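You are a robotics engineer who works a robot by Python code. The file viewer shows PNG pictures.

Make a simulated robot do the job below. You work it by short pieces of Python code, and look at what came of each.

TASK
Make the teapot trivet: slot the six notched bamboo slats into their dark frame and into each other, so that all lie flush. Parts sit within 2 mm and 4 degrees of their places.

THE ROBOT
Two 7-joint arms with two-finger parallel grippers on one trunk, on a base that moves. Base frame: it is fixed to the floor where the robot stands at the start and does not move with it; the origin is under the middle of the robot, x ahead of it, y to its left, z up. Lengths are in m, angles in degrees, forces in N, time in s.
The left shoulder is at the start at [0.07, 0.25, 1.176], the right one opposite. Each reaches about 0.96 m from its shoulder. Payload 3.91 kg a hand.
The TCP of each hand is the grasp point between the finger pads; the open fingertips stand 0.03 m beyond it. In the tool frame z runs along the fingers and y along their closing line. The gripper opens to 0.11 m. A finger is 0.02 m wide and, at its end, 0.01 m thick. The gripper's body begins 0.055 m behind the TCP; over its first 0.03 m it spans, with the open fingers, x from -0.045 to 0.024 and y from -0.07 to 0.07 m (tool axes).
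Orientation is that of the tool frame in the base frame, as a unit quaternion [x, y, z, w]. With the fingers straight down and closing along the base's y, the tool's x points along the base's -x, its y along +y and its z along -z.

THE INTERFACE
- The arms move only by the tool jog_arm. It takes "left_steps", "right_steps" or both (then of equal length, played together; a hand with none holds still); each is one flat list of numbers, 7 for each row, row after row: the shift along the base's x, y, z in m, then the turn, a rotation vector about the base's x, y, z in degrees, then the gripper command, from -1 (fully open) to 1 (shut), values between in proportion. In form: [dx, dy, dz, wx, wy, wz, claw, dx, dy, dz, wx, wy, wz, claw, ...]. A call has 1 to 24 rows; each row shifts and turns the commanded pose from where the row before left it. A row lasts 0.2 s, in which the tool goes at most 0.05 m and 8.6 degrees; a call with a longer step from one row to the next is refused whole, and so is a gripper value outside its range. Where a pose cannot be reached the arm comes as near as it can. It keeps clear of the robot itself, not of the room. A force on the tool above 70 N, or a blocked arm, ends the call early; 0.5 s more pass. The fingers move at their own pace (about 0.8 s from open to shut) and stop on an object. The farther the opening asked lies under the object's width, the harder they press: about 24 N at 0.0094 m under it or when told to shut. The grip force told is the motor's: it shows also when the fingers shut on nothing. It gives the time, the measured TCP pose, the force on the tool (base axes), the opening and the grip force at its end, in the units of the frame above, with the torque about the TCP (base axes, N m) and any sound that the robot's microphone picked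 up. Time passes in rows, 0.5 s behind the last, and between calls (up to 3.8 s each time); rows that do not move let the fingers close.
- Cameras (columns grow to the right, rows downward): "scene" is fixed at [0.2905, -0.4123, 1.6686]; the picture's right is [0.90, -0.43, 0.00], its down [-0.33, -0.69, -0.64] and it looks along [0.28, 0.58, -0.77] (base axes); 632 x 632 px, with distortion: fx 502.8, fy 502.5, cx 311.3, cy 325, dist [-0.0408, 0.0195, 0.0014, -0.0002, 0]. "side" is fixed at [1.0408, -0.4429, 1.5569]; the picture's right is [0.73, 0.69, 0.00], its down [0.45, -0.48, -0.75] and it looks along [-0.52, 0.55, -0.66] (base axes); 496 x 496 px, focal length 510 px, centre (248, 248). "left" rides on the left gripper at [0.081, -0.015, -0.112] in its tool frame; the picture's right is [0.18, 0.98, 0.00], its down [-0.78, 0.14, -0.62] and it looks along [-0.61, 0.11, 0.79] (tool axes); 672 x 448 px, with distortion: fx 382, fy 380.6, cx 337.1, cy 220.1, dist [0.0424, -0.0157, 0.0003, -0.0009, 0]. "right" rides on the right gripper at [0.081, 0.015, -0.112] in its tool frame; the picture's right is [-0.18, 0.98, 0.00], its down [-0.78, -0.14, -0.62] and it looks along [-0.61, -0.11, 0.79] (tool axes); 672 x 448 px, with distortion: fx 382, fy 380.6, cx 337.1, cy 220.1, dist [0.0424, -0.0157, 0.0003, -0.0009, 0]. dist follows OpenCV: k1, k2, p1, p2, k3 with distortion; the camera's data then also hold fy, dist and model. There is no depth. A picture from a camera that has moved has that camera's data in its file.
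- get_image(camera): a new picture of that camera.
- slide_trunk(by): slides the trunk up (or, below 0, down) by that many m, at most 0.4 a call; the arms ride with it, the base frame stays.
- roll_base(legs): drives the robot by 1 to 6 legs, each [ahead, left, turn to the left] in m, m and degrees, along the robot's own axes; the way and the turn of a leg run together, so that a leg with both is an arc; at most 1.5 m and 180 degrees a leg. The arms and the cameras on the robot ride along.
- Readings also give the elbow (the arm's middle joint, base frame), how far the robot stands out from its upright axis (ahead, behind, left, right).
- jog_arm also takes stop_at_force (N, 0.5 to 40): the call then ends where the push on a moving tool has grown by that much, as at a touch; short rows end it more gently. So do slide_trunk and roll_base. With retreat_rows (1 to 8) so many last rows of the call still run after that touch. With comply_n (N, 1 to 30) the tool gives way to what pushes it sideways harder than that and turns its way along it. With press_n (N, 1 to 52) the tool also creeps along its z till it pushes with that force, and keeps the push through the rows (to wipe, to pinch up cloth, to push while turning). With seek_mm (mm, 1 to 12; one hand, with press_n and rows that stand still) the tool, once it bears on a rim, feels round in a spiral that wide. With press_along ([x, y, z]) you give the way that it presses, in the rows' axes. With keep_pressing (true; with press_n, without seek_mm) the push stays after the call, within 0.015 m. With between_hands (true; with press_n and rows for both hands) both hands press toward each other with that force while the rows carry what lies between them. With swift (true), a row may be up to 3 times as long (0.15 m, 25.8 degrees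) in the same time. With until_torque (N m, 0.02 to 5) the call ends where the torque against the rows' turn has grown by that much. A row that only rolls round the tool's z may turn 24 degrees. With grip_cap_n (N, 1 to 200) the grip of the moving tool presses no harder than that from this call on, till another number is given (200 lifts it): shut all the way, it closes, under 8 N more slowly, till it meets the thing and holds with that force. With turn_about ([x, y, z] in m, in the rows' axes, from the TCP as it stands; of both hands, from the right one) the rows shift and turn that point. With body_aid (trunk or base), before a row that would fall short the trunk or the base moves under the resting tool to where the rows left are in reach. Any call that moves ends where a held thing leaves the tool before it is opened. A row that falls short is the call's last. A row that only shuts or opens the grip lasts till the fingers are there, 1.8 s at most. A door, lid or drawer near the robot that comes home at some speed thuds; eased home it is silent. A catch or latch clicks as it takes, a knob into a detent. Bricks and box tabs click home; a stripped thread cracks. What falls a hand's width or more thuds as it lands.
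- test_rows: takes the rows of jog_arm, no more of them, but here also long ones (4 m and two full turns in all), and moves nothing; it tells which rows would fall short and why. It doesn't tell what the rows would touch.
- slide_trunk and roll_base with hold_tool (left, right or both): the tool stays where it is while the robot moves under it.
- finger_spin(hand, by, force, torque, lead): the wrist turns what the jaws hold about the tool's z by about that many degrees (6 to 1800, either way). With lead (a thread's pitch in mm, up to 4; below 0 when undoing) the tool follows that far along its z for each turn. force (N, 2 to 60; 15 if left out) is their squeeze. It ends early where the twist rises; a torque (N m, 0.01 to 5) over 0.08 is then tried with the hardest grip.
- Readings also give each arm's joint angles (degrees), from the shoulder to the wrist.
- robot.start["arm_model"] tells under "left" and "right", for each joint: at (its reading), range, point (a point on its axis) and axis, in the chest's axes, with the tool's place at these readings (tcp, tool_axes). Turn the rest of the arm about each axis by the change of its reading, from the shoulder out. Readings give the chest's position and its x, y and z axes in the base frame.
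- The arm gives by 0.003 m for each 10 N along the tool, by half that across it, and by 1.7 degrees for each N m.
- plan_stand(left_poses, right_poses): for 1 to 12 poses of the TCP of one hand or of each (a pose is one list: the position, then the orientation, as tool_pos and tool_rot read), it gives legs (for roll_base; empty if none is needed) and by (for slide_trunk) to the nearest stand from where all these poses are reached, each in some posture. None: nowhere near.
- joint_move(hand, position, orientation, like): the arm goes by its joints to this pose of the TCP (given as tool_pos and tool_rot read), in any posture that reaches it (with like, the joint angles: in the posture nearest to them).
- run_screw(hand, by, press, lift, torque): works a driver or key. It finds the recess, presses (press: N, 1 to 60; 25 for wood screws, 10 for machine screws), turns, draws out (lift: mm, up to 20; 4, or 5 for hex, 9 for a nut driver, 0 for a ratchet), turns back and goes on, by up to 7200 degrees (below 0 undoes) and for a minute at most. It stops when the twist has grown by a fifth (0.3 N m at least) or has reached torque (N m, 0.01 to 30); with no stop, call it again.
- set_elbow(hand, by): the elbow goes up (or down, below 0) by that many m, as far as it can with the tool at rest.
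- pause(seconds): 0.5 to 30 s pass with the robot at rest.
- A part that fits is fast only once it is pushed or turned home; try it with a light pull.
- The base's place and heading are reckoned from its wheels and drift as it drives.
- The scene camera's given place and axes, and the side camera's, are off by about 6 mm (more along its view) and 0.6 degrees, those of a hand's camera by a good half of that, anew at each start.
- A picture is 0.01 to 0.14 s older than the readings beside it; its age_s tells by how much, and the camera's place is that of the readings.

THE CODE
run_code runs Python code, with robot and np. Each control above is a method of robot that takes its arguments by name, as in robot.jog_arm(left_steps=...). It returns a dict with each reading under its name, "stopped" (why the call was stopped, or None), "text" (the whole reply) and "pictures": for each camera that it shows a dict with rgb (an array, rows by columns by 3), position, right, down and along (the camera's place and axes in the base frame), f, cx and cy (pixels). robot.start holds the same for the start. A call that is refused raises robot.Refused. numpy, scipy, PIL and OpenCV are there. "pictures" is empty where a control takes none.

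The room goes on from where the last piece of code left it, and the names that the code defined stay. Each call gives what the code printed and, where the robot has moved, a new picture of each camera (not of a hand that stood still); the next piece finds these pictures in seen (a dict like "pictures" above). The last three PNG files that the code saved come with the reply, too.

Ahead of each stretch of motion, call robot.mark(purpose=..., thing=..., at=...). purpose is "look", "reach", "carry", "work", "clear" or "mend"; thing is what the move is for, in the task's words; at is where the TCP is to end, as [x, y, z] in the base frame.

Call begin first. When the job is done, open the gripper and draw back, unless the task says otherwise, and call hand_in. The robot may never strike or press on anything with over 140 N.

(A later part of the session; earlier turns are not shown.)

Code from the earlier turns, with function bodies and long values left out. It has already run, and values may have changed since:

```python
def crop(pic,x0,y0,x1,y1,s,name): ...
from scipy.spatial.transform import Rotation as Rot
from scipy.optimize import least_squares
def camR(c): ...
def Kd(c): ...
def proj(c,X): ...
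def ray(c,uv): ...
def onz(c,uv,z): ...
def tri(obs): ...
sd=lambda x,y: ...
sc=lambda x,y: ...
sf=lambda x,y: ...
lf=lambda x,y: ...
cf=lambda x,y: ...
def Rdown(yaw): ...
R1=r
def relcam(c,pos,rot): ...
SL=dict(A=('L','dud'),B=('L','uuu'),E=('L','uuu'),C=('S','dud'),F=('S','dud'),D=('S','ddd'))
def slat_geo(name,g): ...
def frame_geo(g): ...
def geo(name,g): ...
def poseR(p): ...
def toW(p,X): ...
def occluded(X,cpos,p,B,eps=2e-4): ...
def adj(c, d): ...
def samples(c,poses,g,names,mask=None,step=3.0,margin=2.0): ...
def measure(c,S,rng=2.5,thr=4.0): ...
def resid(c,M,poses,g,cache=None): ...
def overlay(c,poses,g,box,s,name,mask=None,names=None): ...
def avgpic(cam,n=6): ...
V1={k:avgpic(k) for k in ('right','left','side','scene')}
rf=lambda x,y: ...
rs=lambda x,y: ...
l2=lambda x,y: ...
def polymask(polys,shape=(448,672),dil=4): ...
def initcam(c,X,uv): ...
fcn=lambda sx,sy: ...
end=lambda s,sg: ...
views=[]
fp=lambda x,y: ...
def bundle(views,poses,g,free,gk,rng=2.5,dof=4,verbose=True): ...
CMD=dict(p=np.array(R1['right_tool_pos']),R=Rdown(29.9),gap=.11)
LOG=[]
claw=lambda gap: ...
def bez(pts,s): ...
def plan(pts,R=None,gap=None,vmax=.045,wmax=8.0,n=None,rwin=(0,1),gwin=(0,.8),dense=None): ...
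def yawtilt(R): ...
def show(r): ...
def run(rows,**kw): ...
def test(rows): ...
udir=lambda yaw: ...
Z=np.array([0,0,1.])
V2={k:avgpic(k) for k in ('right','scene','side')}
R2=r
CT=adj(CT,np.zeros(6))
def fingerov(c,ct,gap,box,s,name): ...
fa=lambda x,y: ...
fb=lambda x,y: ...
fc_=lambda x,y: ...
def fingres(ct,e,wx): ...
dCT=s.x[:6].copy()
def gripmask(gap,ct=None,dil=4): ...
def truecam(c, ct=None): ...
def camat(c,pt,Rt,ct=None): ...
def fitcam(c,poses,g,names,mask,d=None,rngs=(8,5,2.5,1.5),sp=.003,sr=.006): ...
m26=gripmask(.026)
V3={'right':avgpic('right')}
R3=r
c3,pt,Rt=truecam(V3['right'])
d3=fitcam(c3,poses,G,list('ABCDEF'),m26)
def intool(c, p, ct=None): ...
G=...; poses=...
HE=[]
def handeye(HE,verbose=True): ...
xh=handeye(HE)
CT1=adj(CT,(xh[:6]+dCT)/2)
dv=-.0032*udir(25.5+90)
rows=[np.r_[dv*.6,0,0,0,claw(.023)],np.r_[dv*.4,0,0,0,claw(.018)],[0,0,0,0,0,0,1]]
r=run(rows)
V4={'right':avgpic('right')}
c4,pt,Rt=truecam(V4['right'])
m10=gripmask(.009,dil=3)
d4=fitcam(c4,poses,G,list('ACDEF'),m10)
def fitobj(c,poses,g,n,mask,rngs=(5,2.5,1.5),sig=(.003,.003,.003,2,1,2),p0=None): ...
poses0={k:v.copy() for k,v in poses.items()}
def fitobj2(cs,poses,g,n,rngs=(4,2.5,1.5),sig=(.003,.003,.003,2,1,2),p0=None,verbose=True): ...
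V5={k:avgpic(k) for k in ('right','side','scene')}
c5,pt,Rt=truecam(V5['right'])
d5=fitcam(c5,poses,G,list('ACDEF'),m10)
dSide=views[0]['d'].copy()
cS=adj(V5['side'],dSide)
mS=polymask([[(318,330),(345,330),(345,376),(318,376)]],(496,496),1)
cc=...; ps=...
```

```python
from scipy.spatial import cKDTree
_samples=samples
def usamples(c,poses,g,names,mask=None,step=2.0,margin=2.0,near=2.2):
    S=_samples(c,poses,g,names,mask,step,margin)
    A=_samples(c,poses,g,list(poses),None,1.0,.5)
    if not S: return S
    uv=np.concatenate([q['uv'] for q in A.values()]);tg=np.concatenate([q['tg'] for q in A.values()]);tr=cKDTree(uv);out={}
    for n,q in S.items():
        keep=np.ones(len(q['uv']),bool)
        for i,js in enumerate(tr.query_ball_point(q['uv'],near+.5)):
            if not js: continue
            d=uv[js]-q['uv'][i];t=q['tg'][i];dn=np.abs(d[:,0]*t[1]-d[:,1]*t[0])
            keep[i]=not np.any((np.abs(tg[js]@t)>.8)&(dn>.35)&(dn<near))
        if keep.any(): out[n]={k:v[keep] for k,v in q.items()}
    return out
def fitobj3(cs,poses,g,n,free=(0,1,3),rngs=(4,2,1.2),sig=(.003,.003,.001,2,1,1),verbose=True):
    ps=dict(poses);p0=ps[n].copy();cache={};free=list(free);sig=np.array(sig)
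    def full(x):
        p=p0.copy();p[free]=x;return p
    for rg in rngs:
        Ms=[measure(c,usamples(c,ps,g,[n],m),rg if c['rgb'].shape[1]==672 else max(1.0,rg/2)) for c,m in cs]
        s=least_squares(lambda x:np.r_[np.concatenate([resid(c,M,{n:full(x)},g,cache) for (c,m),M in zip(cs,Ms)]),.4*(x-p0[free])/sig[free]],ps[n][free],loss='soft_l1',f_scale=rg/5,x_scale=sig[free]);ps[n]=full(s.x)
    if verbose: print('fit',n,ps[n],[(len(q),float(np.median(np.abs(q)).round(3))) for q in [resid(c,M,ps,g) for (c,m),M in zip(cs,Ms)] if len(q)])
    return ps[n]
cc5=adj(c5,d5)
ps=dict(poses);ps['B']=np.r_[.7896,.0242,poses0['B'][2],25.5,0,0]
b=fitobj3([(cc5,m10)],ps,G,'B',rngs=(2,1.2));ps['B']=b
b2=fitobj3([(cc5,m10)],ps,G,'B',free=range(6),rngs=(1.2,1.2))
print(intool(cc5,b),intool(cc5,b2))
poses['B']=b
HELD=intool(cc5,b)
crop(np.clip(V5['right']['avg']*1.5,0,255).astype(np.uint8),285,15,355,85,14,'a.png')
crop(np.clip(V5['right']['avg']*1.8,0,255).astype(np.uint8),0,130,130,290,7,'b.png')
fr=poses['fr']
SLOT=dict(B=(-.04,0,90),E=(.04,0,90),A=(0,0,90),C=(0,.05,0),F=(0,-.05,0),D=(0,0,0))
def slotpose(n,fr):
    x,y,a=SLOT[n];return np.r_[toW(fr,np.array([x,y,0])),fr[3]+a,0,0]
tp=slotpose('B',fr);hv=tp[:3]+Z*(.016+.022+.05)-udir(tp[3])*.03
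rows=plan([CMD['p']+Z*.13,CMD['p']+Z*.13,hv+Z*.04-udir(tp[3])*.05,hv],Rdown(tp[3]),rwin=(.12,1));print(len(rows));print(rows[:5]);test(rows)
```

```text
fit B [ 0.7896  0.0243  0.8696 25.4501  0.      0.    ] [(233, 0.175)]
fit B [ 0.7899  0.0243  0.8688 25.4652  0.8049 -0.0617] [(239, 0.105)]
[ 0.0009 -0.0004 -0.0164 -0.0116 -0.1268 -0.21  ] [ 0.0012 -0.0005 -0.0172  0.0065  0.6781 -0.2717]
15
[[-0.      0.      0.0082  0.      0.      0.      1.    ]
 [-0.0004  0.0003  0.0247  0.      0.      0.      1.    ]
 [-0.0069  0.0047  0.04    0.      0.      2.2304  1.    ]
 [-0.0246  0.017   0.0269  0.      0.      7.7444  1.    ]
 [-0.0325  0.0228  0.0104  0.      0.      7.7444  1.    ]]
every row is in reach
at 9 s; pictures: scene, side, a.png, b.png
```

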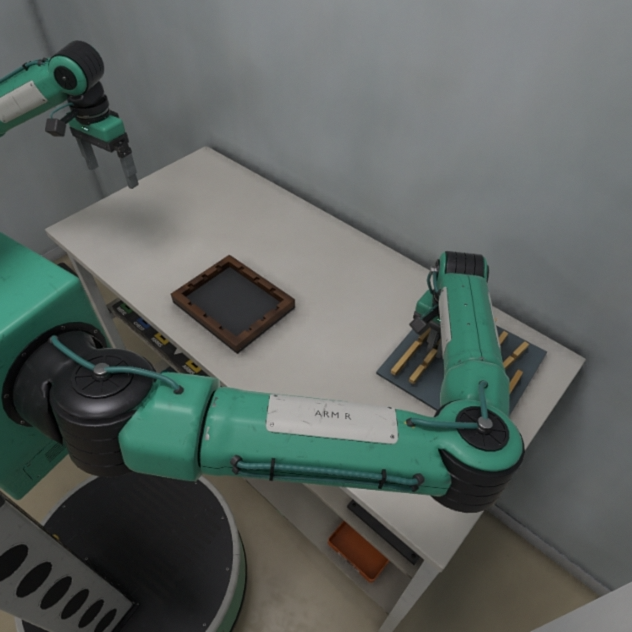

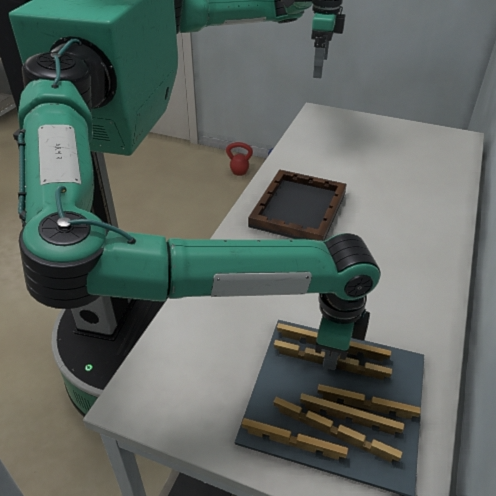

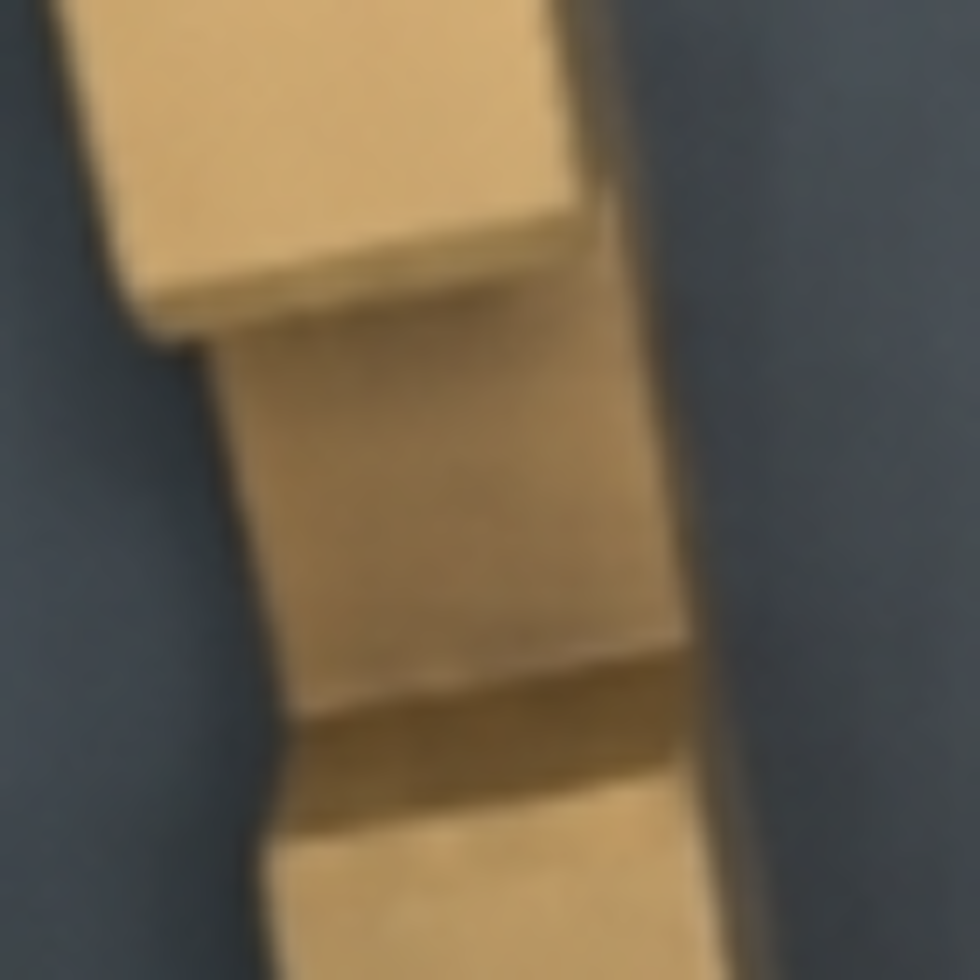

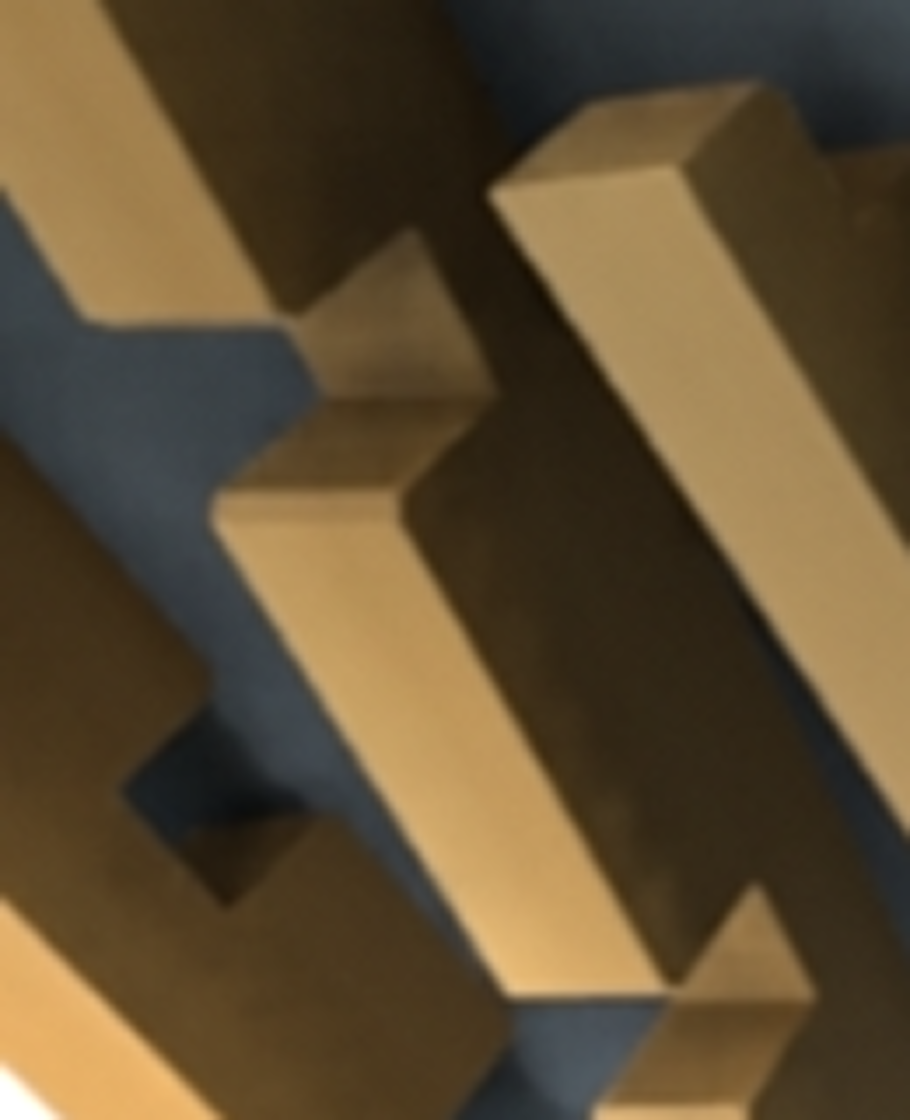

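```python
SLOT['B']=(.04,0,90);SLOT['E']=(-.04,0,90)
tp=slotpose('B',fr);hv=tp[:3]+Z*(.0165+.0215+.014)-udir(tp[3])*.001
rows=plan([CMD['p']+Z*.13,CMD['p']+Z*.13,hv+Z*.09,hv],Rdown(tp[3]),rwin=(.12,.93));print(len(rows))
robot.mark(purpose='carry',thing='first long slat into the frame',at=list(map(float,tp[:3]+Z*.018)))
r=run(np.r_[rows,[[0,0,0,0,0,0,1]]])
```

```text
16
stop None | t 12.7 | pos [0.5913, 0.2552, 0.986] cmd [0.5116 0.3475 0.9211] | ypr [89.03 -0.    0.16] | F [0.7, -0.2, -0.6] T [0.0, 0.01, -0.01] | gap 0.0095 23.3 | elbow [0.6125, -0.1175, 1.1835] | q [90.8, 41.4, -90.8, 108.5, -89.7, 89.7, -172.1] | chest [0.035, 0.1285, 1.1756] {}
at 13 s; pictures: scene, right, side
```

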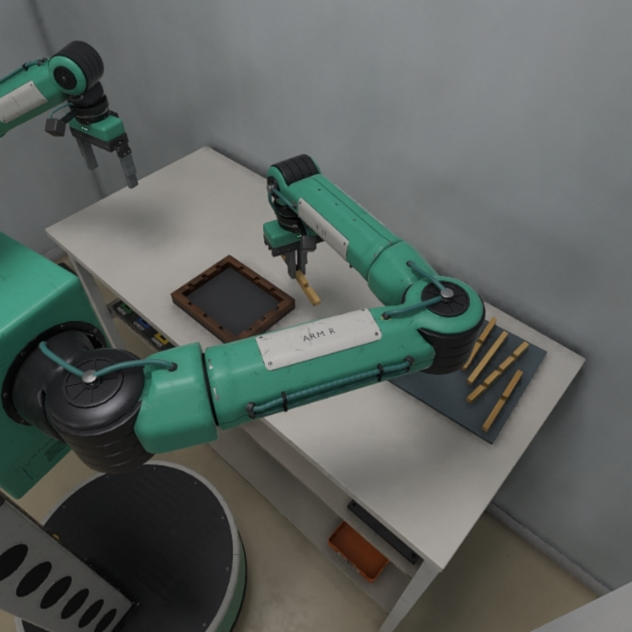

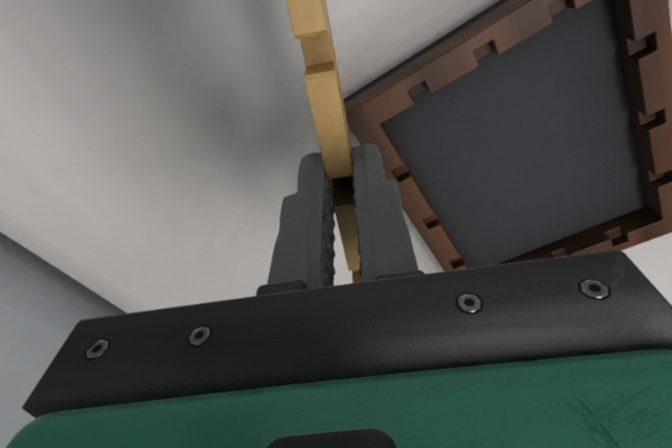

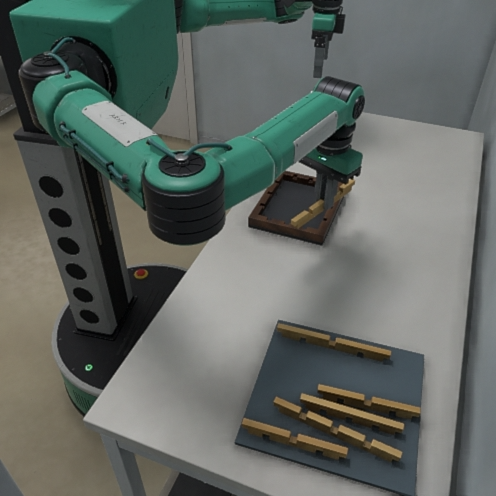

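```python
print(r['text']);print(r.keys())
print(np.cumsum(rows[:,:3],0)+np.array([0.7898,0.0244,0.8844]),np.cumsum(rows[:,5])+25.49)
AM=robot.start['arm_model']['right']
def fk(q,rr):
    T=np.eye(4);pts=[]
    for i in range(7):
        p=np.array(AM['point'][i]);a=np.array(AM['axis'][i]);a/=np.linalg.norm(a)
        pts.append(T[:3,:3]@p+T[:3,3])
        M=np.eye(4);M[:3,:3]=Rot.from_rotvec(a*np.radians(q[i]-AM['at'][i])).as_matrix();M[:3,3]=p-M[:3,:3]@p;T=T@M
    Cx=np.array(rr['chest axes']).T;cp=np.array(rr['chest position'])
    return cp+Cx@(T[:3,:3]@AM['tcp']+T[:3,3]),Rot.from_matrix(Cx@T[:3,:3]@np.array(AM['tool_axes']).T),np.array(pts)@Cx.T+cp
def ik(p,R,q0,rr,q3=None,ez=None):
    q0=np.array(q0,float)
    def f(q):
        a,b,pts=fk(q,rr)
        return np.r_[(a-p)*1000,(b*R.inv()).as_rotvec(degrees=True)*5,(q-q0)*.002,[] if q3 is None else [q[2]-q3],[] if ez is None else [(pts[3][2]-ez)*300]]
    q=least_squares(f,q0).x;return q.round(1),fk(q,rr)[2][3]
q0=r['right_joint angles'];a,b,pts=fk(q0,r);print(a,yawtilt(b),pts[3])
for n in 'BAE':
    tp=slotpose(n,fr)
    for ez in (1.05,1.15,1.25): print(n,ik(tp[:3]+Z*.03,Rdown(tp[3]),q0,r,ez=ez))
for n in 'ACDEF':
    for dz in (.015,.08):
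        print(n,dz,ik(poses[n][:3]+Z*dz,Rdown(poses[n][3]),q0,r,q3=-90))
```

```text
clock: 12.7
left_tool_pos: [0.3272, 0.5772, 1.0985]
left_tool_rot: [-0.258, 0.966, 0.0, 0.0]
left_force: [0.1, 0.1, 0.9]
left_ft_torque: [0.05, 0.0, -0.04]
left_finger_gap: 0.11
left_gripper_force: 0.1
left_joint angles: [77.6, 50.1, -55.5, 119.5, 95.3, -115.5, 68.2]
left_elbow: [0.0526, 0.7661, 1.131]
right_tool_pos: [0.5913, 0.2552, 0.986]
right_tool_rot: [-0.701, 0.713, -0.001, -0.001]
right_force: [0.7, -0.2, -0.6]
right_ft_torque: [0.0, 0.01, -0.01]
right_finger_gap: 0.0095
right_gripper_force: 23.3
right_joint angles: [90.8, 41.4, -90.8, 108.5, -89.7, 89.7, -172.1]
right_elbow: [0.6125, -0.1175, 1.1835]
right hand out of reach, approached as far as the arm can: row 12 (row 12: joint 7 at its end (1 is at the shoulder); short by 0.036 m and 7.0 degrees)
right joints allow a turn about the tool's z of: [340.0, 0.0]
trunk travel left (down, up): [-0.611, 0.329]
robot x, y, heading: [0.0313, 0.1262, 29.8]
stands out: [0.61, 0.29, 0.629, 0.568]
chest position: [0.035, 0.1285, 1.1756]
chest axes: [[0.8671, 0.4982, -0.0039], [-0.4982, 0.8671, -0.0002], [0.0033, 0.0022, 1.0]]
dict_keys(['stopped', 'text', 'clock', 'left_tool_pos', 'left_tool_rot', 'left_force', 'left_ft_torque', 'left_finger_gap', 'left_gripper_force', 'left_joint angles', 'left_elbow', 'right_tool_pos', 'right_tool_rot', 'right_force', 'right_ft_torque', 'right_finger_gap', 'right_gripper_force', 'right_joint angles', 'right_elbow', 'right hand out of reach, approached as far as the arm can', "right joints allow a turn about the tool's z of", 'trunk travel left (down, up)', 'robot x, y, heading', 'stands out', 'chest position', 'chest axes', 'pictures'])
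[[0.7898 0.0244 0.8922]
 [0.7895 0.0248 0.9155]
 [0.7848 0.0302 0.9534]
 [0.7678 0.05   0.9812]
 [0.7438 0.0778 0.9935]
 [0.7187 0.107  0.9985]
 [0.6934 0.1364 0.9998]
 [0.6681 0.1658 0.9988]
 [0.6428 0.1951 0.996 ]
 [0.6176 0.2244 0.9916]
 [0.5926 0.2535 0.9854]
 [0.5679 0.2822 0.9771]
 [0.5437 0.3102 0.9654]
 [0.5215 0.3361 0.947 ]
 [0.5124 0.3466 0.9287]
 [0.5116 0.3475 0.9211]] [ 25.49    25.49    26.7996  34.5946  42.3897  50.1848  57.9798  65.7749  73.57    81.365   89.1601  96.9552 104.7502 111.3605 111.3605 111.3605]
[0.5883 0.2531 0.9872] [89.0792 -0.1859  0.1123] [ 0.6127 -0.1162  1.1799]
B (array([  69.6,   24.6,  -78.3,  103.7, -107.4,   97. , -185.4]), array([ 0.5942, -0.0106,  1.05  ]))
B (array([  86.5,   25. ,  -98.8,  103.7,  -95.6,   80.8, -182.1]), array([ 0.6129, -0.0027,  1.15  ]))
B (array([ 102.6,   19.9, -118.7,  103.7,  -83.4,   63.9, -182.3]), array([0.6015, 0.0271, 1.25  ]))
A (array([  69.6,   25.2,  -80.2,  110. , -107.1,   97. , -179.3]), array([ 0.5947, -0.0143,  1.05  ]))
A (array([  86.5,   25.2,  -99.4,  110. ,  -96.8,   80.9, -175.9]), array([ 0.6131, -0.0042,  1.15  ]))
A (array([ 102.6,   20.2, -118. ,  110. ,  -86.3,   64. , -175.4]), array([0.6018, 0.0255, 1.25  ]))
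E (array([  69.7,   25.1,  -82.2,  115.9, -107. ,   97. , -173. ]), array([ 0.5946, -0.0137,  1.05  ]))
E (array([  86.6,   24.8, -100.2,  115.9,  -98. ,   81. , -169.5]), array([ 0.6126, -0.0011,  1.15  ]))
E (array([ 102.6,   19.7, -117.5,  115.9,  -89. ,   64.2, -168.4]), array([0.6011, 0.0288, 1.25  ]))
A 0.015 (array([  79.3,   61.1,  -90. ,   90.1,  -95.3,   80.6, -145.8]), array([ 0.5661, -0.2478,  1.1365]))
A 0.08 (array([  86.1,   62.1,  -90. ,   91.9,  -92. ,   86.6, -145.5]), array([ 0.5653, -0.2528,  1.1619]))
C 0.015 (array([  80.5,   56. ,  -90. ,   65.1,  -91.5,   80.6, -168.7]), array([ 0.5817, -0.216 ,  1.136 ]))
C 0.08 (array([  86.6,   57.3,  -90. ,   67.1,  -90.6,   86.6, -168. ]), array([ 0.5808, -0.2223,  1.1619]))
D 0.015 (array([  80.1,   60.4,  -90. ,   67.8,  -91.3,   80.2, -166.4]), array([ 0.5688, -0.2433,  1.1387]))
D 0.08 (array([  86.4,   61.6,  -90. ,   69.8,  -90.5,   86.5, -165.8]), array([ 0.5672, -0.2494,  1.1629]))
E 0.015 (array([  79.7,   63.9,  -90. ,   68.7,  -90.9,   79.7, -161.4]), array([ 0.5568, -0.2648,  1.1412]))
E 0.08 (array([  86.3,   65.2,  -90. ,   70.6,  -90.4,   86.3, -160.8]), array([ 0.5545, -0.2709,  1.1639]))
F 0.015 (array([  78.6,   72.7,  -90. ,   77. ,  -90.9,   78.6, -171.3]), array([ 0.5213, -0.3146,  1.1485]))
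F 0.08 (array([  85.9,   74.1,  -90. ,   78.8,  -90.4,   85.9, -170.9]), array([ 0.5173, -0.3205,  1.1665]))
at 13 s; pictures: none, as the robot has not moved
```

```python
R6=r;V6={k:avgpic(k) for k in ('right','side','scene','left')}
c6,pt,Rt=truecam(V6['right']);print(pt,yawtilt(Rt))
CMD['p']=(pt+np.array(r['right_tool_pos']))/2+np.array([.0006,0,-.0005]);CMD['R']=Rdown(89.16)
G['ch']=.001
_slat_geo=slat_geo
def slat_geo(name,g):
    kind,pat=SL[name]; hl=g['hL'] if kind=='L' else g['hS']; p=g['py'] if kind=='L' else g['px']
    t=g['t']/2;h=g['h'];nw=g['nw']/2;nd=g['nd'];tl=g['tl'];th=g['th'];c=g['ch']
    pr=[(-hl,0)]
    for i,ch in enumerate(pat):
        x=(i-1)*p
        if ch=='u': pr+=[(x-nw-c,0),(x-nw,-c),(x-nw,-nd),(x+nw,-nd),(x+nw,-c),(x+nw+c,0)]
    pr+=[(hl,0),(hl,-th),(hl-tl,-th),(hl-tl,-h)]
    for i in (2,1,0):
        x=(i-1)*p
        if pat[i]=='d': pr+=[(x+nw+c,-h),(x+nw,-h+c),(x+nw,-h+nd),(x-nw,-h+nd),(x-nw,-h+c),(x-nw-c,-h)]
    pr+=[(-hl+tl,-h),(-hl+tl,-th),(-hl,-th)]
    E=[]
    for i in range(len(pr)):
        a=pr[i];b=pr[(i+1)%len(pr)]
        for s in (-t,t): E.append([(a[0],s,a[1]),(b[0],s,b[1])])
        E.append([(a[0],-t,a[1]),(a[0],t,a[1])])
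    B=[[(-hl,-t,-th),(-hl+tl,t,0)],[(hl-tl,-t,-th),(hl,t,0)]]
    xs=[-hl+tl,-p-nw,-p+nw,-nw,nw,p-nw,p+nw,hl-tl]
    for i in range(7):
        if i%2:
            z0,z1=((-h,-nd) if pat[i//2]=='u' else (-h+nd,0));B.append([(xs[i],-t,z0),(xs[i+1],t,z1)])
        else:
            B.append([(xs[i],-t,-h),(xs[i+1],t,-c)])
            B.append([(xs[i]+(c if i>0 and pat[i//2-1]=='u' else 0),-t,-2*c),(xs[i+1]-(c if i<6 and pat[i//2]=='u' else 0),t,0)])
    return np.array(E),np.array(B)
def heldpose(c,H,ct=None):
    ct=ct or CT1;Rt=camR(c).T@camR(ct);pt=c['position']-Rt@ct['position'];Ru=Rt@np.diag([-1,1,-1.])
    return np.r_[pt+Ru@H[:3],Rot.from_matrix(Ru@poseR(H)).as_euler('ZXY',degrees=True)]
mHeld=m10|polymask([[(286,0),(327,0),(354,170),(322,170)]],dil=3)
d6=fitcam(c6,{'fr':poses['fr']},G,['fr'],mHeld)
views.append(dict(c=c6,mask=mHeld,names=['fr'],d=d6,sp=.001,sr=.003))
samples=lambda c,poses,g,names,mask=None,step=3.0,margin=2.0:(usamples(c,poses,g,names,mask,step,margin,near=1.8) if margin>1 else _samples(c,poses,g,names,mask,step,margin))
G['nw']=.0107
pz={k:v.copy() for k,v in poses0.items()}
for rg in (1.5,1.2):
    pz,G=bundle(views,pz,G,list(pz),[k for k in G if k!='py'],rg)
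print({k:round(float(v)*1e3,2) for k,v in G.items()})
for n,p in pz.items():print(n,p)
for v in views:print(v['d'])
overlay(adj(views[8]['c'],views[8]['d']),{'fr':pz['fr']},G,(340,0,672,280),4,'a.png',mHeld)
crop(np.clip(V6['right']['avg']*2.2,0,255).astype(np.uint8),600,20,672,140,10,'b.png')
crop(np.clip(V6['right']['avg']*2.2,0,255).astype(np.uint8),380,30,510,190,7,'c.png')
```

```text
[0.5912 0.2552 0.9861] [89.2235  0.0357  0.1376]
fitcam [ 0.0001 -0.0022 -0.0015  0.0045  0.0002 -0.0022] 592 0.217
n 5065 med 0.1125594233952727
n 5087 med 0.11227965939904035
{'a': 68.98, 'b': 89.08, 'w': 16.46, 'pw': 11.19, 'pl': 9.51, 'pd': 8.35, 'px': 39.87, 'py': 50.0, 'fh': 18.01, 'hL': 97.57, 'hS': 77.31, 't': 10.06, 'h': 21.47, 'tl': 9.33, 'th': 10.34, 'nw': 10.75, 'nd': 11.17, 'ch': 1.18}
fr [ 0.4742  0.3337  0.8702 21.3664  0.      0.    ]
A [ 0.769   0.0564  0.8705 25.1614  0.      0.    ]
B [ 0.7886  0.027   0.8707 25.4733  0.      0.    ]
C [ 0.8766 -0.0009  0.8708 27.7361  0.      0.    ]
D [ 0.8693 -0.0368  0.8709 23.8067  0.      0.    ]
E [ 0.8668 -0.0728  0.8709 16.0956  0.      0.    ]
F [ 0.8317 -0.1265  0.8708 25.4884  0.      0.    ]
[-0.0019 -0.0042 -0.0002  0.0022 -0.0034 -0.0069]
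[ 0.0038  0.009  -0.0066 -0.0023 -0.0046 -0.0132]
[ 0.0001  0.0003 -0.0003 -0.0002 -0.0025  0.0023]
[ 0.     -0.0047 -0.0067  0.0014 -0.0041 -0.0055]
[-0.0003 -0.0022 -0.0041 -0.0034  0.0042  0.0007]
[ 0.0005  0.0005  0.0006  0.0023 -0.0007 -0.0005]
[ 0.0087  0.0079 -0.0031 -0.0036  0.0004 -0.0115]
[-0.001   0.0013  0.0008  0.0017  0.001   0.0012]
[ 0.0003 -0.0017 -0.0003  0.0026  0.0001 -0.0016]
at 13 s; pictures: a.png, b.png, c.png
```

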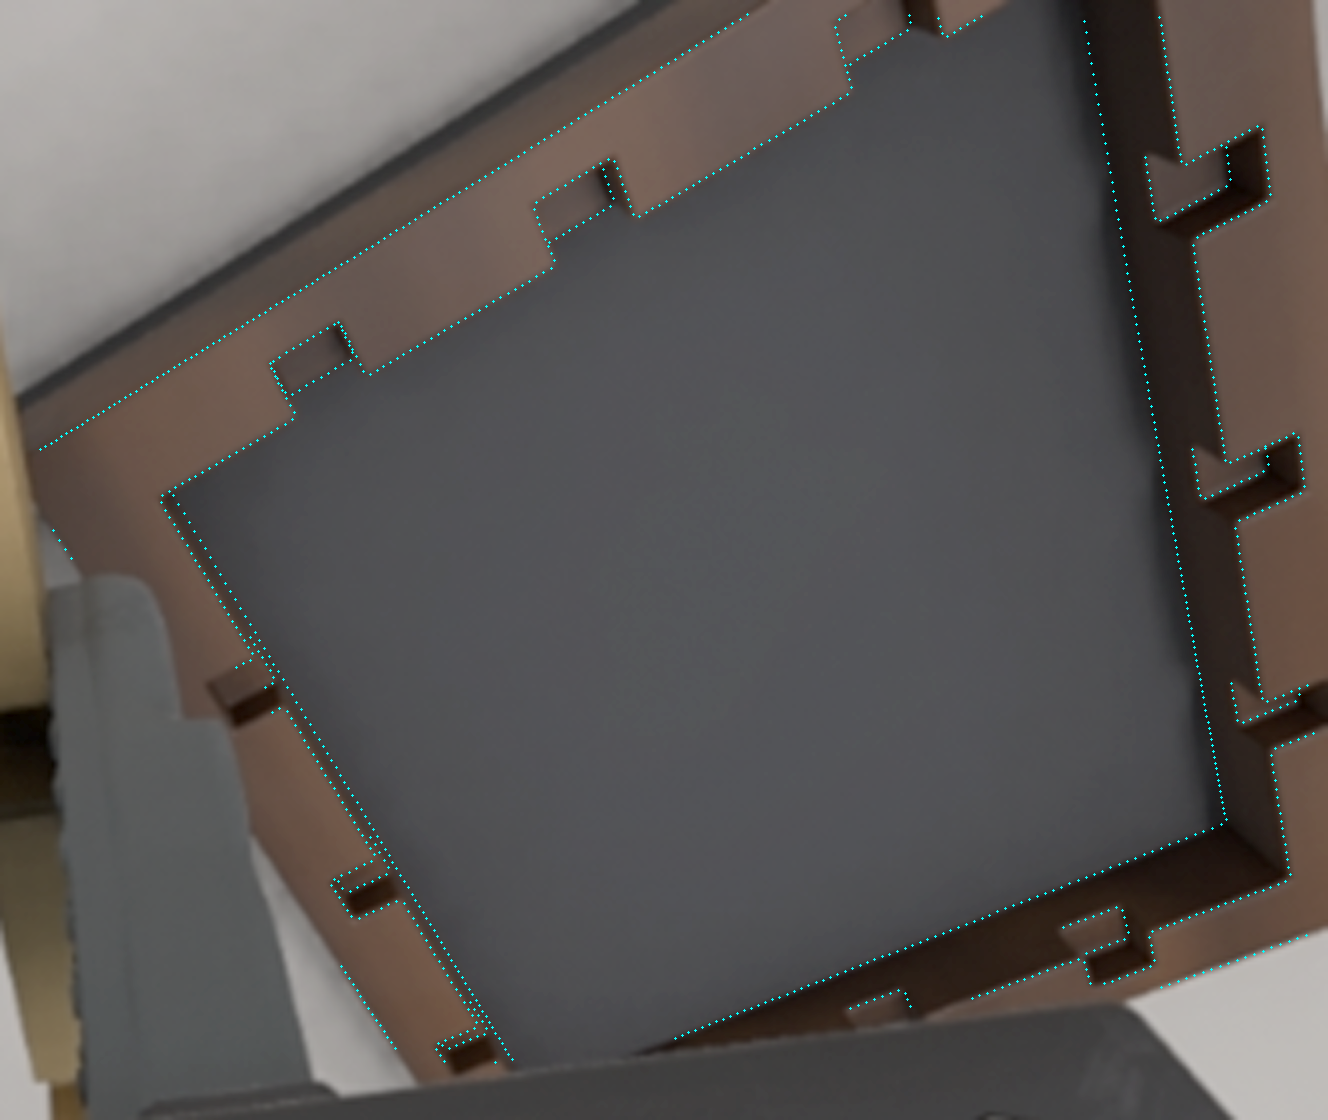

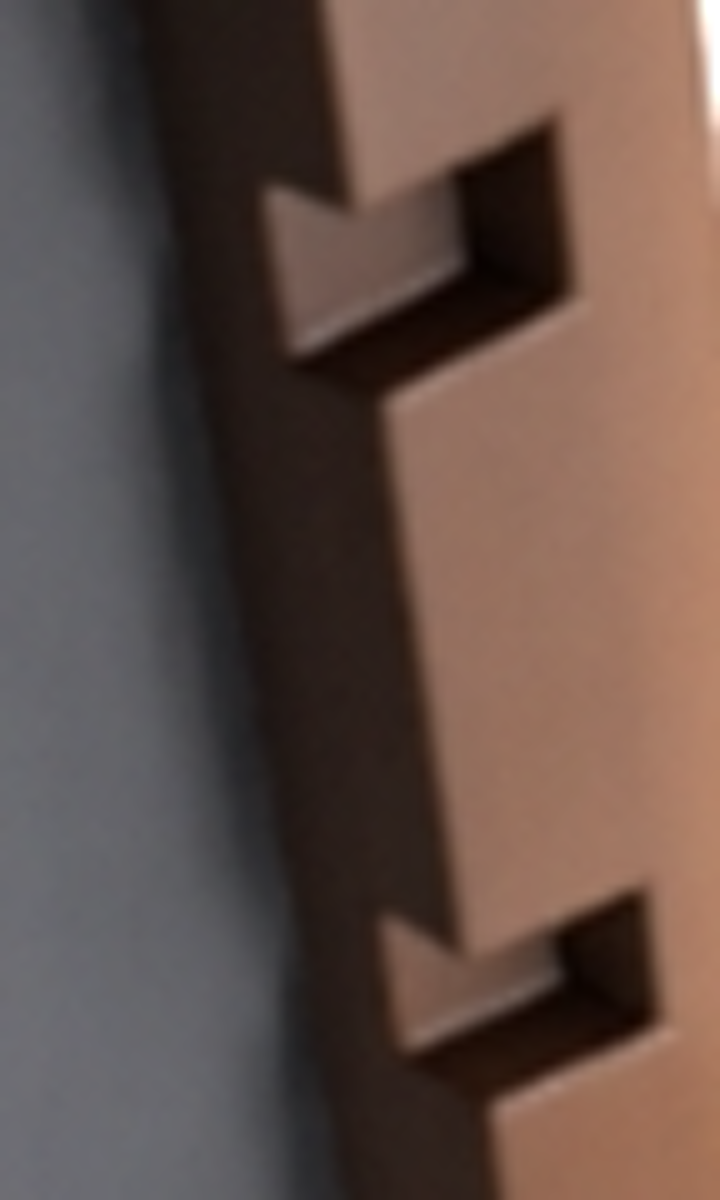

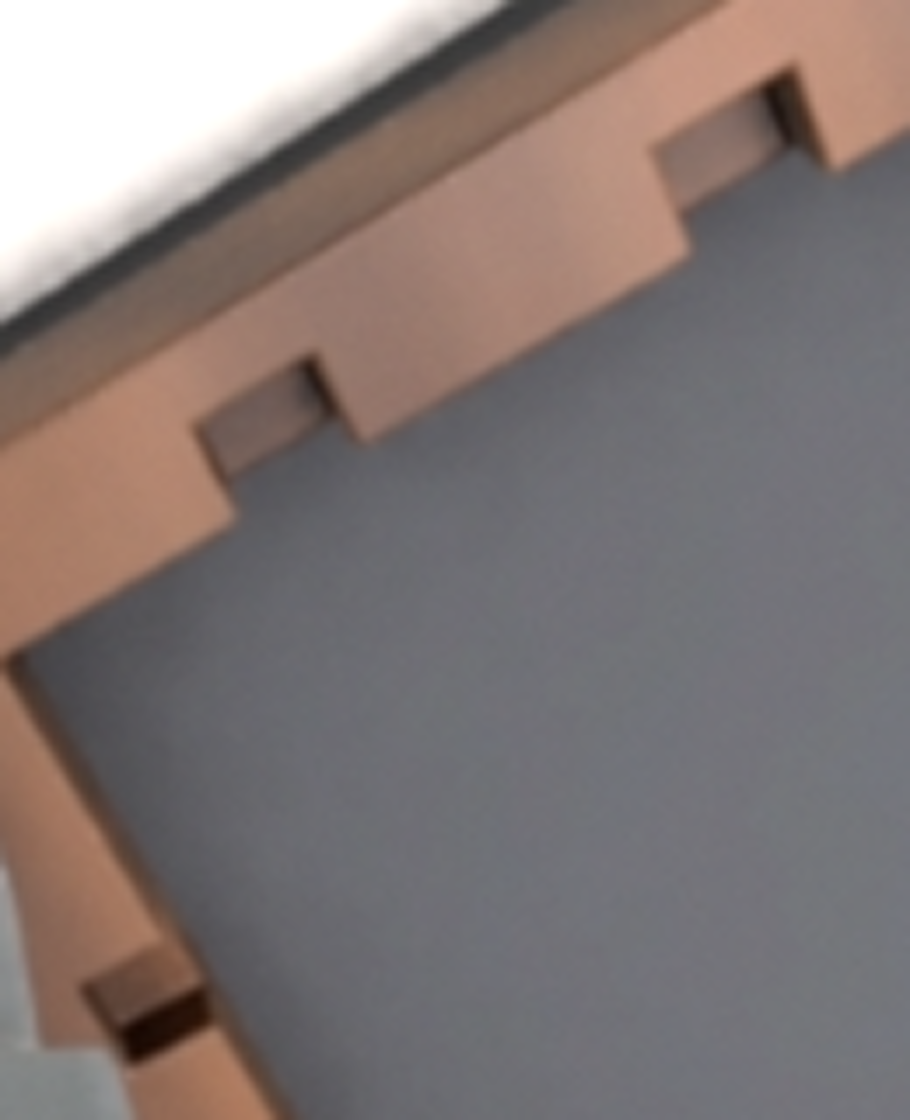

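```python
for k in pz:
    if k!='B': poses[k]=pz[k].copy()
poses0={k:v.copy() for k,v in pz.items()};fr=poses['fr']
dSide=views[0]['d'].copy();dScene=views[6]['d'].copy()
# held pose again with the refined model
ps=dict(poses);ps['B']=np.r_[.7894,.025,pz['B'][2],25.5,0,0]
d5=fitcam(c5,ps,G,list('ACDEF'),m10,d=d5,rngs=(4,2,1.2));cc5=adj(c5,d5)
ps['B']=fitobj3([(cc5,m10)],ps,G,'B',rngs=(2,1.2));b2=fitobj3([(cc5,m10)],ps,G,'B',free=range(6),rngs=(1.2,1.2))
HELD=intool(cc5,ps['B']);print(HELD,intool(cc5,b2))
def run(rows,**kw):
    rows=np.array(rows,float)
    r=robot.jog_arm(right_steps=[float(x) for x in rows.ravel()],**kw)
    for w in rows:
        CMD['p']=CMD['p']+w[:3];CMD['R']=Rot.from_rotvec(w[3:6],degrees=True)*CMD['R']
    CMD['gap']=.055*(1-rows[-1,6])
    extra={k:v for k,v in r.items() if k not in R2}
    if r['stopped'] or any('out of reach' in k for k in r):
        CMD['p']=np.array(r['right_tool_pos'])
        if not r['stopped']: CMD['R']=Rot.from_quat(r['right_tool_rot'])
    LOG.append(dict(r=r,p=CMD['p'].copy(),R=CMD['R']))
    show(r)
    if extra: print('EXTRA',extra)
    return r
def ok(rows):
    t=robot.test_rows(right_steps=[float(x) for x in np.array(rows).ravel()])['text'];print(t);return t.startswith('every row')
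SLOT['B']=(-.04,0,90);SLOT['E']=(.04,0,-90);SLOT['A']=(0,0,-90)
tp=slotpose('B',fr);hv=tp[:3]+Z*(.0165+.0215+.012)
rows=plan([hv+Z*.055,hv],Rdown(tp[3]),rwin=(.1,.97),vmax=.035);rows=np.r_[rows,[[0,0,0,0,0,0,1]]];print(len(rows))
if ok(rows):
    robot.mark(purpose='carry',thing='first long slat into the frame',at=list(map(float,tp[:3]+Z*.02)))
    r=run(rows)
```

```text
fitcam [ 0.0005  0.0004  0.0015  0.0012 -0.0015  0.0027] 942 0.089
fit B [ 0.7891  0.025   0.8707 25.4861  0.      0.    ] [(248, 0.124)]
fit B [ 0.7893  0.025   0.8705 25.5344  0.6842 -0.3283] [(251, 0.078)]
[ 0.001  -0.0003 -0.0157 -0.0167 -0.0667 -0.1435] [ 0.0011 -0.0003 -0.0159  0.0333  0.6173 -0.4717]
9
every row is in reach
stop None | t 14.7 | pos [0.4356, 0.319, 0.9189] cmd [0.437  0.3191 0.9202] | ypr [111.1   -0.29   0.22] | F [0.5, -0.2, -0.1] T [-0.01, -0.04, 0.01] | gap 0.0095 23.9 | elbow [0.614, -0.0057, 1.1388] | q [84.6, 25.4, -94.8, 117.3, -98.0, 86.1, -168.9] | chest [0.0347, 0.1289, 1.1756] {}
at 15 s; pictures: scene, right, side
```

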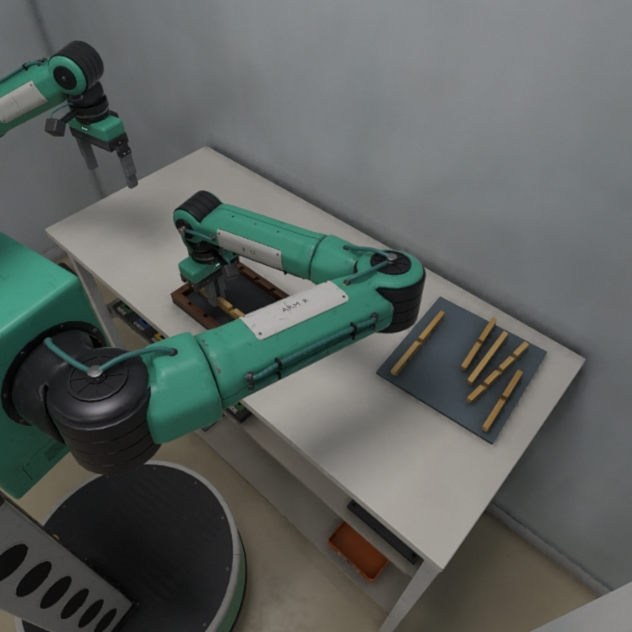

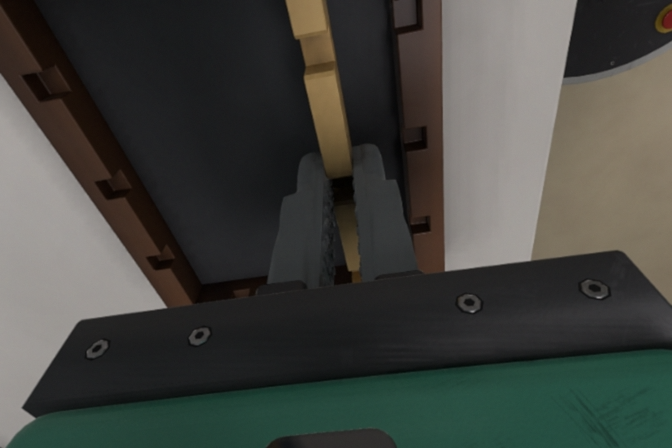

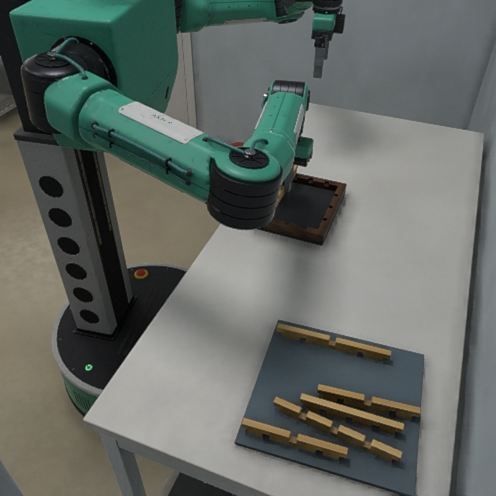

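```python
PLACED=[]
def bright(c,gm=.6):
    o=dict(c);o['avg']=255*(np.clip(c['avg'],0,255)/255.)**gm;return o
def relslot(p,n,fr):
    tp=slotpose(n,fr);Rz=poseR(tp)
    return np.r_[Rz.T@(p[:3]-tp[:3])*1e3,Rot.from_matrix(Rz.T@poseR(p)).as_euler('ZXY',degrees=True)]
def look_hover(n,save=True,rngs=(8,4,2,1.2)):
    global HV
    raw=avgpic('right');c,pt,Rt=truecam(raw);c['avg']=raw['avg']*1.6
    ps={k:poses[k] for k in ['fr']+PLACED}
    mk=mHeld|polymask([[(320,170),(360,170),(366,290),(330,290)]])
    d=fitcam(c,ps,G,['fr'],mk,rngs=rngs);cc=adj(c,d)
    ps[n]=heldpose(cc,HELD);a=relslot(ps[n],n,poses['fr'])
    ps[n]=fitobj3([(cc,m10)],ps,G,n,rngs=(2,1.2));b=relslot(ps[n],n,poses['fr'])
    print('rel (kept in-hand pose)',a.round(2),'\nrel (refit)',b.round(2))
    HV=dict(c=c,d=d,cc=cc,ps=ps,rel=b,pt=pt,Rt=Rt,mask=mk)
    if save: overlay(cc,ps,G,(0,0,672,330),2,'a.png',m10)
    return b
rel=look_hover('B')
views.append(dict(c=HV['c'],mask=HV['mask'],names=['fr'],d=HV['d'].copy(),sp=.001,sr=.003))
pz2,G2=bundle(views,pz,G,list(pz),[k for k in G if k!='py'],1.2)
print({k:round(float(v)*1e3,2) for k,v in G2.items()},pz2['fr'],views[-1]['d'])
print(relslot(heldpose(adj(views[-1]['c'],views[-1]['d']),HELD),'B',pz2['fr']))
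Vs=avgpic('scene');overlay(adj(Vs,dScene),HV['ps'],G,(160,250,280,340),9,'b.png')
```

```text
fitcam [ 0.0015 -0.001   0.0013  0.0023  0.007   0.0014] 703 0.146
fit B [  0.4374   0.3184   0.9042 111.377    0.061   -0.1353] [(259, 0.14)]
rel (kept in-hand pose) [-0.78 -0.2  34.05 -0.02  0.06 -0.14] 
rel (refit) [-0.78 -0.13 34.05  0.01  0.06 -0.14]
n 5784 med 0.10824303911183866
{'a': 69.0, 'b': 89.11, 'w': 16.51, 'pw': 11.15, 'pl': 9.5, 'pd': 8.44, 'px': 39.89, 'py': 50.0, 'fh': 18.15, 'hL': 97.6, 'hS': 77.34, 't': 10.06, 'h': 21.48, 'tl': 9.33, 'th': 10.34, 'nw': 10.75, 'nd': 11.18, 'ch': 1.19} [ 0.4739  0.334   0.8697 21.3614  0.      0.    ] [ 0.0011 -0.0008  0.001   0.0021  0.0069  0.0012]
[-0.8316 -0.1553 34.1251 -0.0282  0.0659 -0.1215]
at 15 s; pictures: a.png, b.png
```

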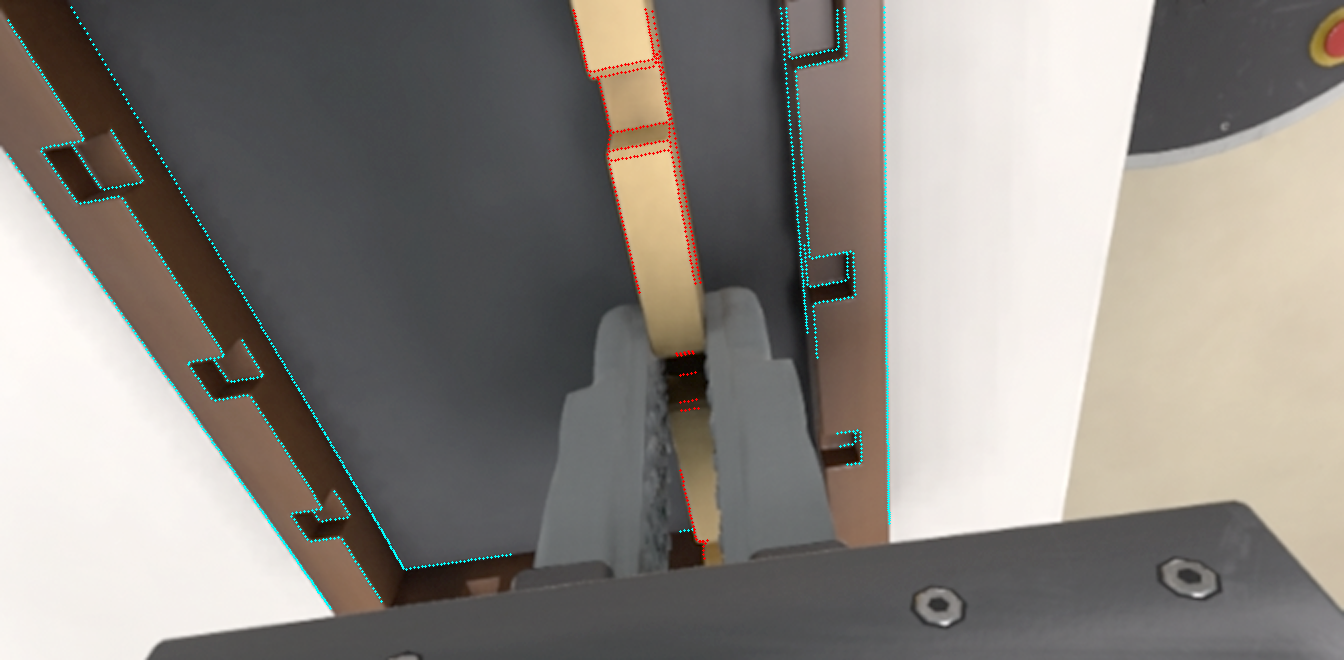

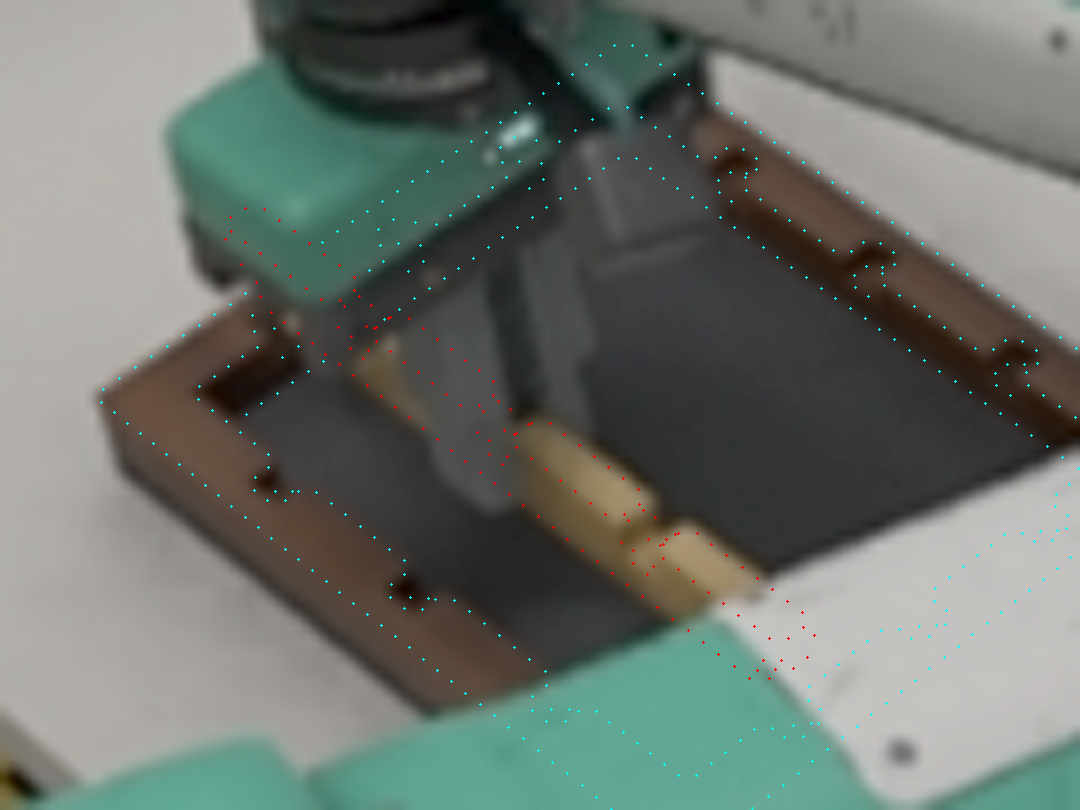

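```python
def descend(n,rel,zto,k=3,gain=1.,yaw=True,**kw):
    tp=slotpose(n,poses['fr']);dv=poseR(tp)@np.array([-rel[0]*gain,-rel[1]*gain,0])*1e-3;dz=(zto-rel[2])*1e-3
    wz=np.array({1:[1],2:[.55,.45],3:[.35,.4,.25],4:[.25,.3,.27,.18],5:[.2,.23,.23,.2,.14],6:[.17,.19,.19,.18,.15,.12]}[k])
    wl=np.zeros(k);wl[:min(2,k)]=[.6,.4] if k>1 else [1]
    rows=[np.r_[dv*a+Z*dz*b,0,0,-rel[3]*a*gain*yaw,1] for a,b in zip(wl,wz)]
    return run(rows,**kw)
r=descend('B',rel,23.5,k=3,stop_at_force=4)
rel=look_hover('B')
```

```text
stop None | t 15.6 | pos [0.4347, 0.3187, 0.9097] cmd [0.4366 0.3198 0.9096] | ypr [111.1   -0.29   0.22] | F [-0.5, 0.6, -0.5] T [-0.02, -0.01, 0.04] | gap 0.0095 23.9 | elbow [0.6127, -0.005, 1.1343] | q [83.7, 25.2, -95.5, 116.9, -99.2, 85.5, -168.9] | chest [0.0346, 0.129, 1.1756] {}
fitcam [ 0.002  -0.0023  0.0002  0.0015  0.0069  0.0024] 685 0.149
fit B [  0.4366   0.3195   0.8944 111.3897   0.009   -0.0957] [(259, 0.138)]
rel (kept in-hand pose) [ 0.53  0.09 24.2  -0.02  0.01 -0.1 ] 
rel (refit) [ 0.52  0.17 24.2   0.02  0.01 -0.1 ]
at 16 s; pictures: scene, right, side, a.png
```

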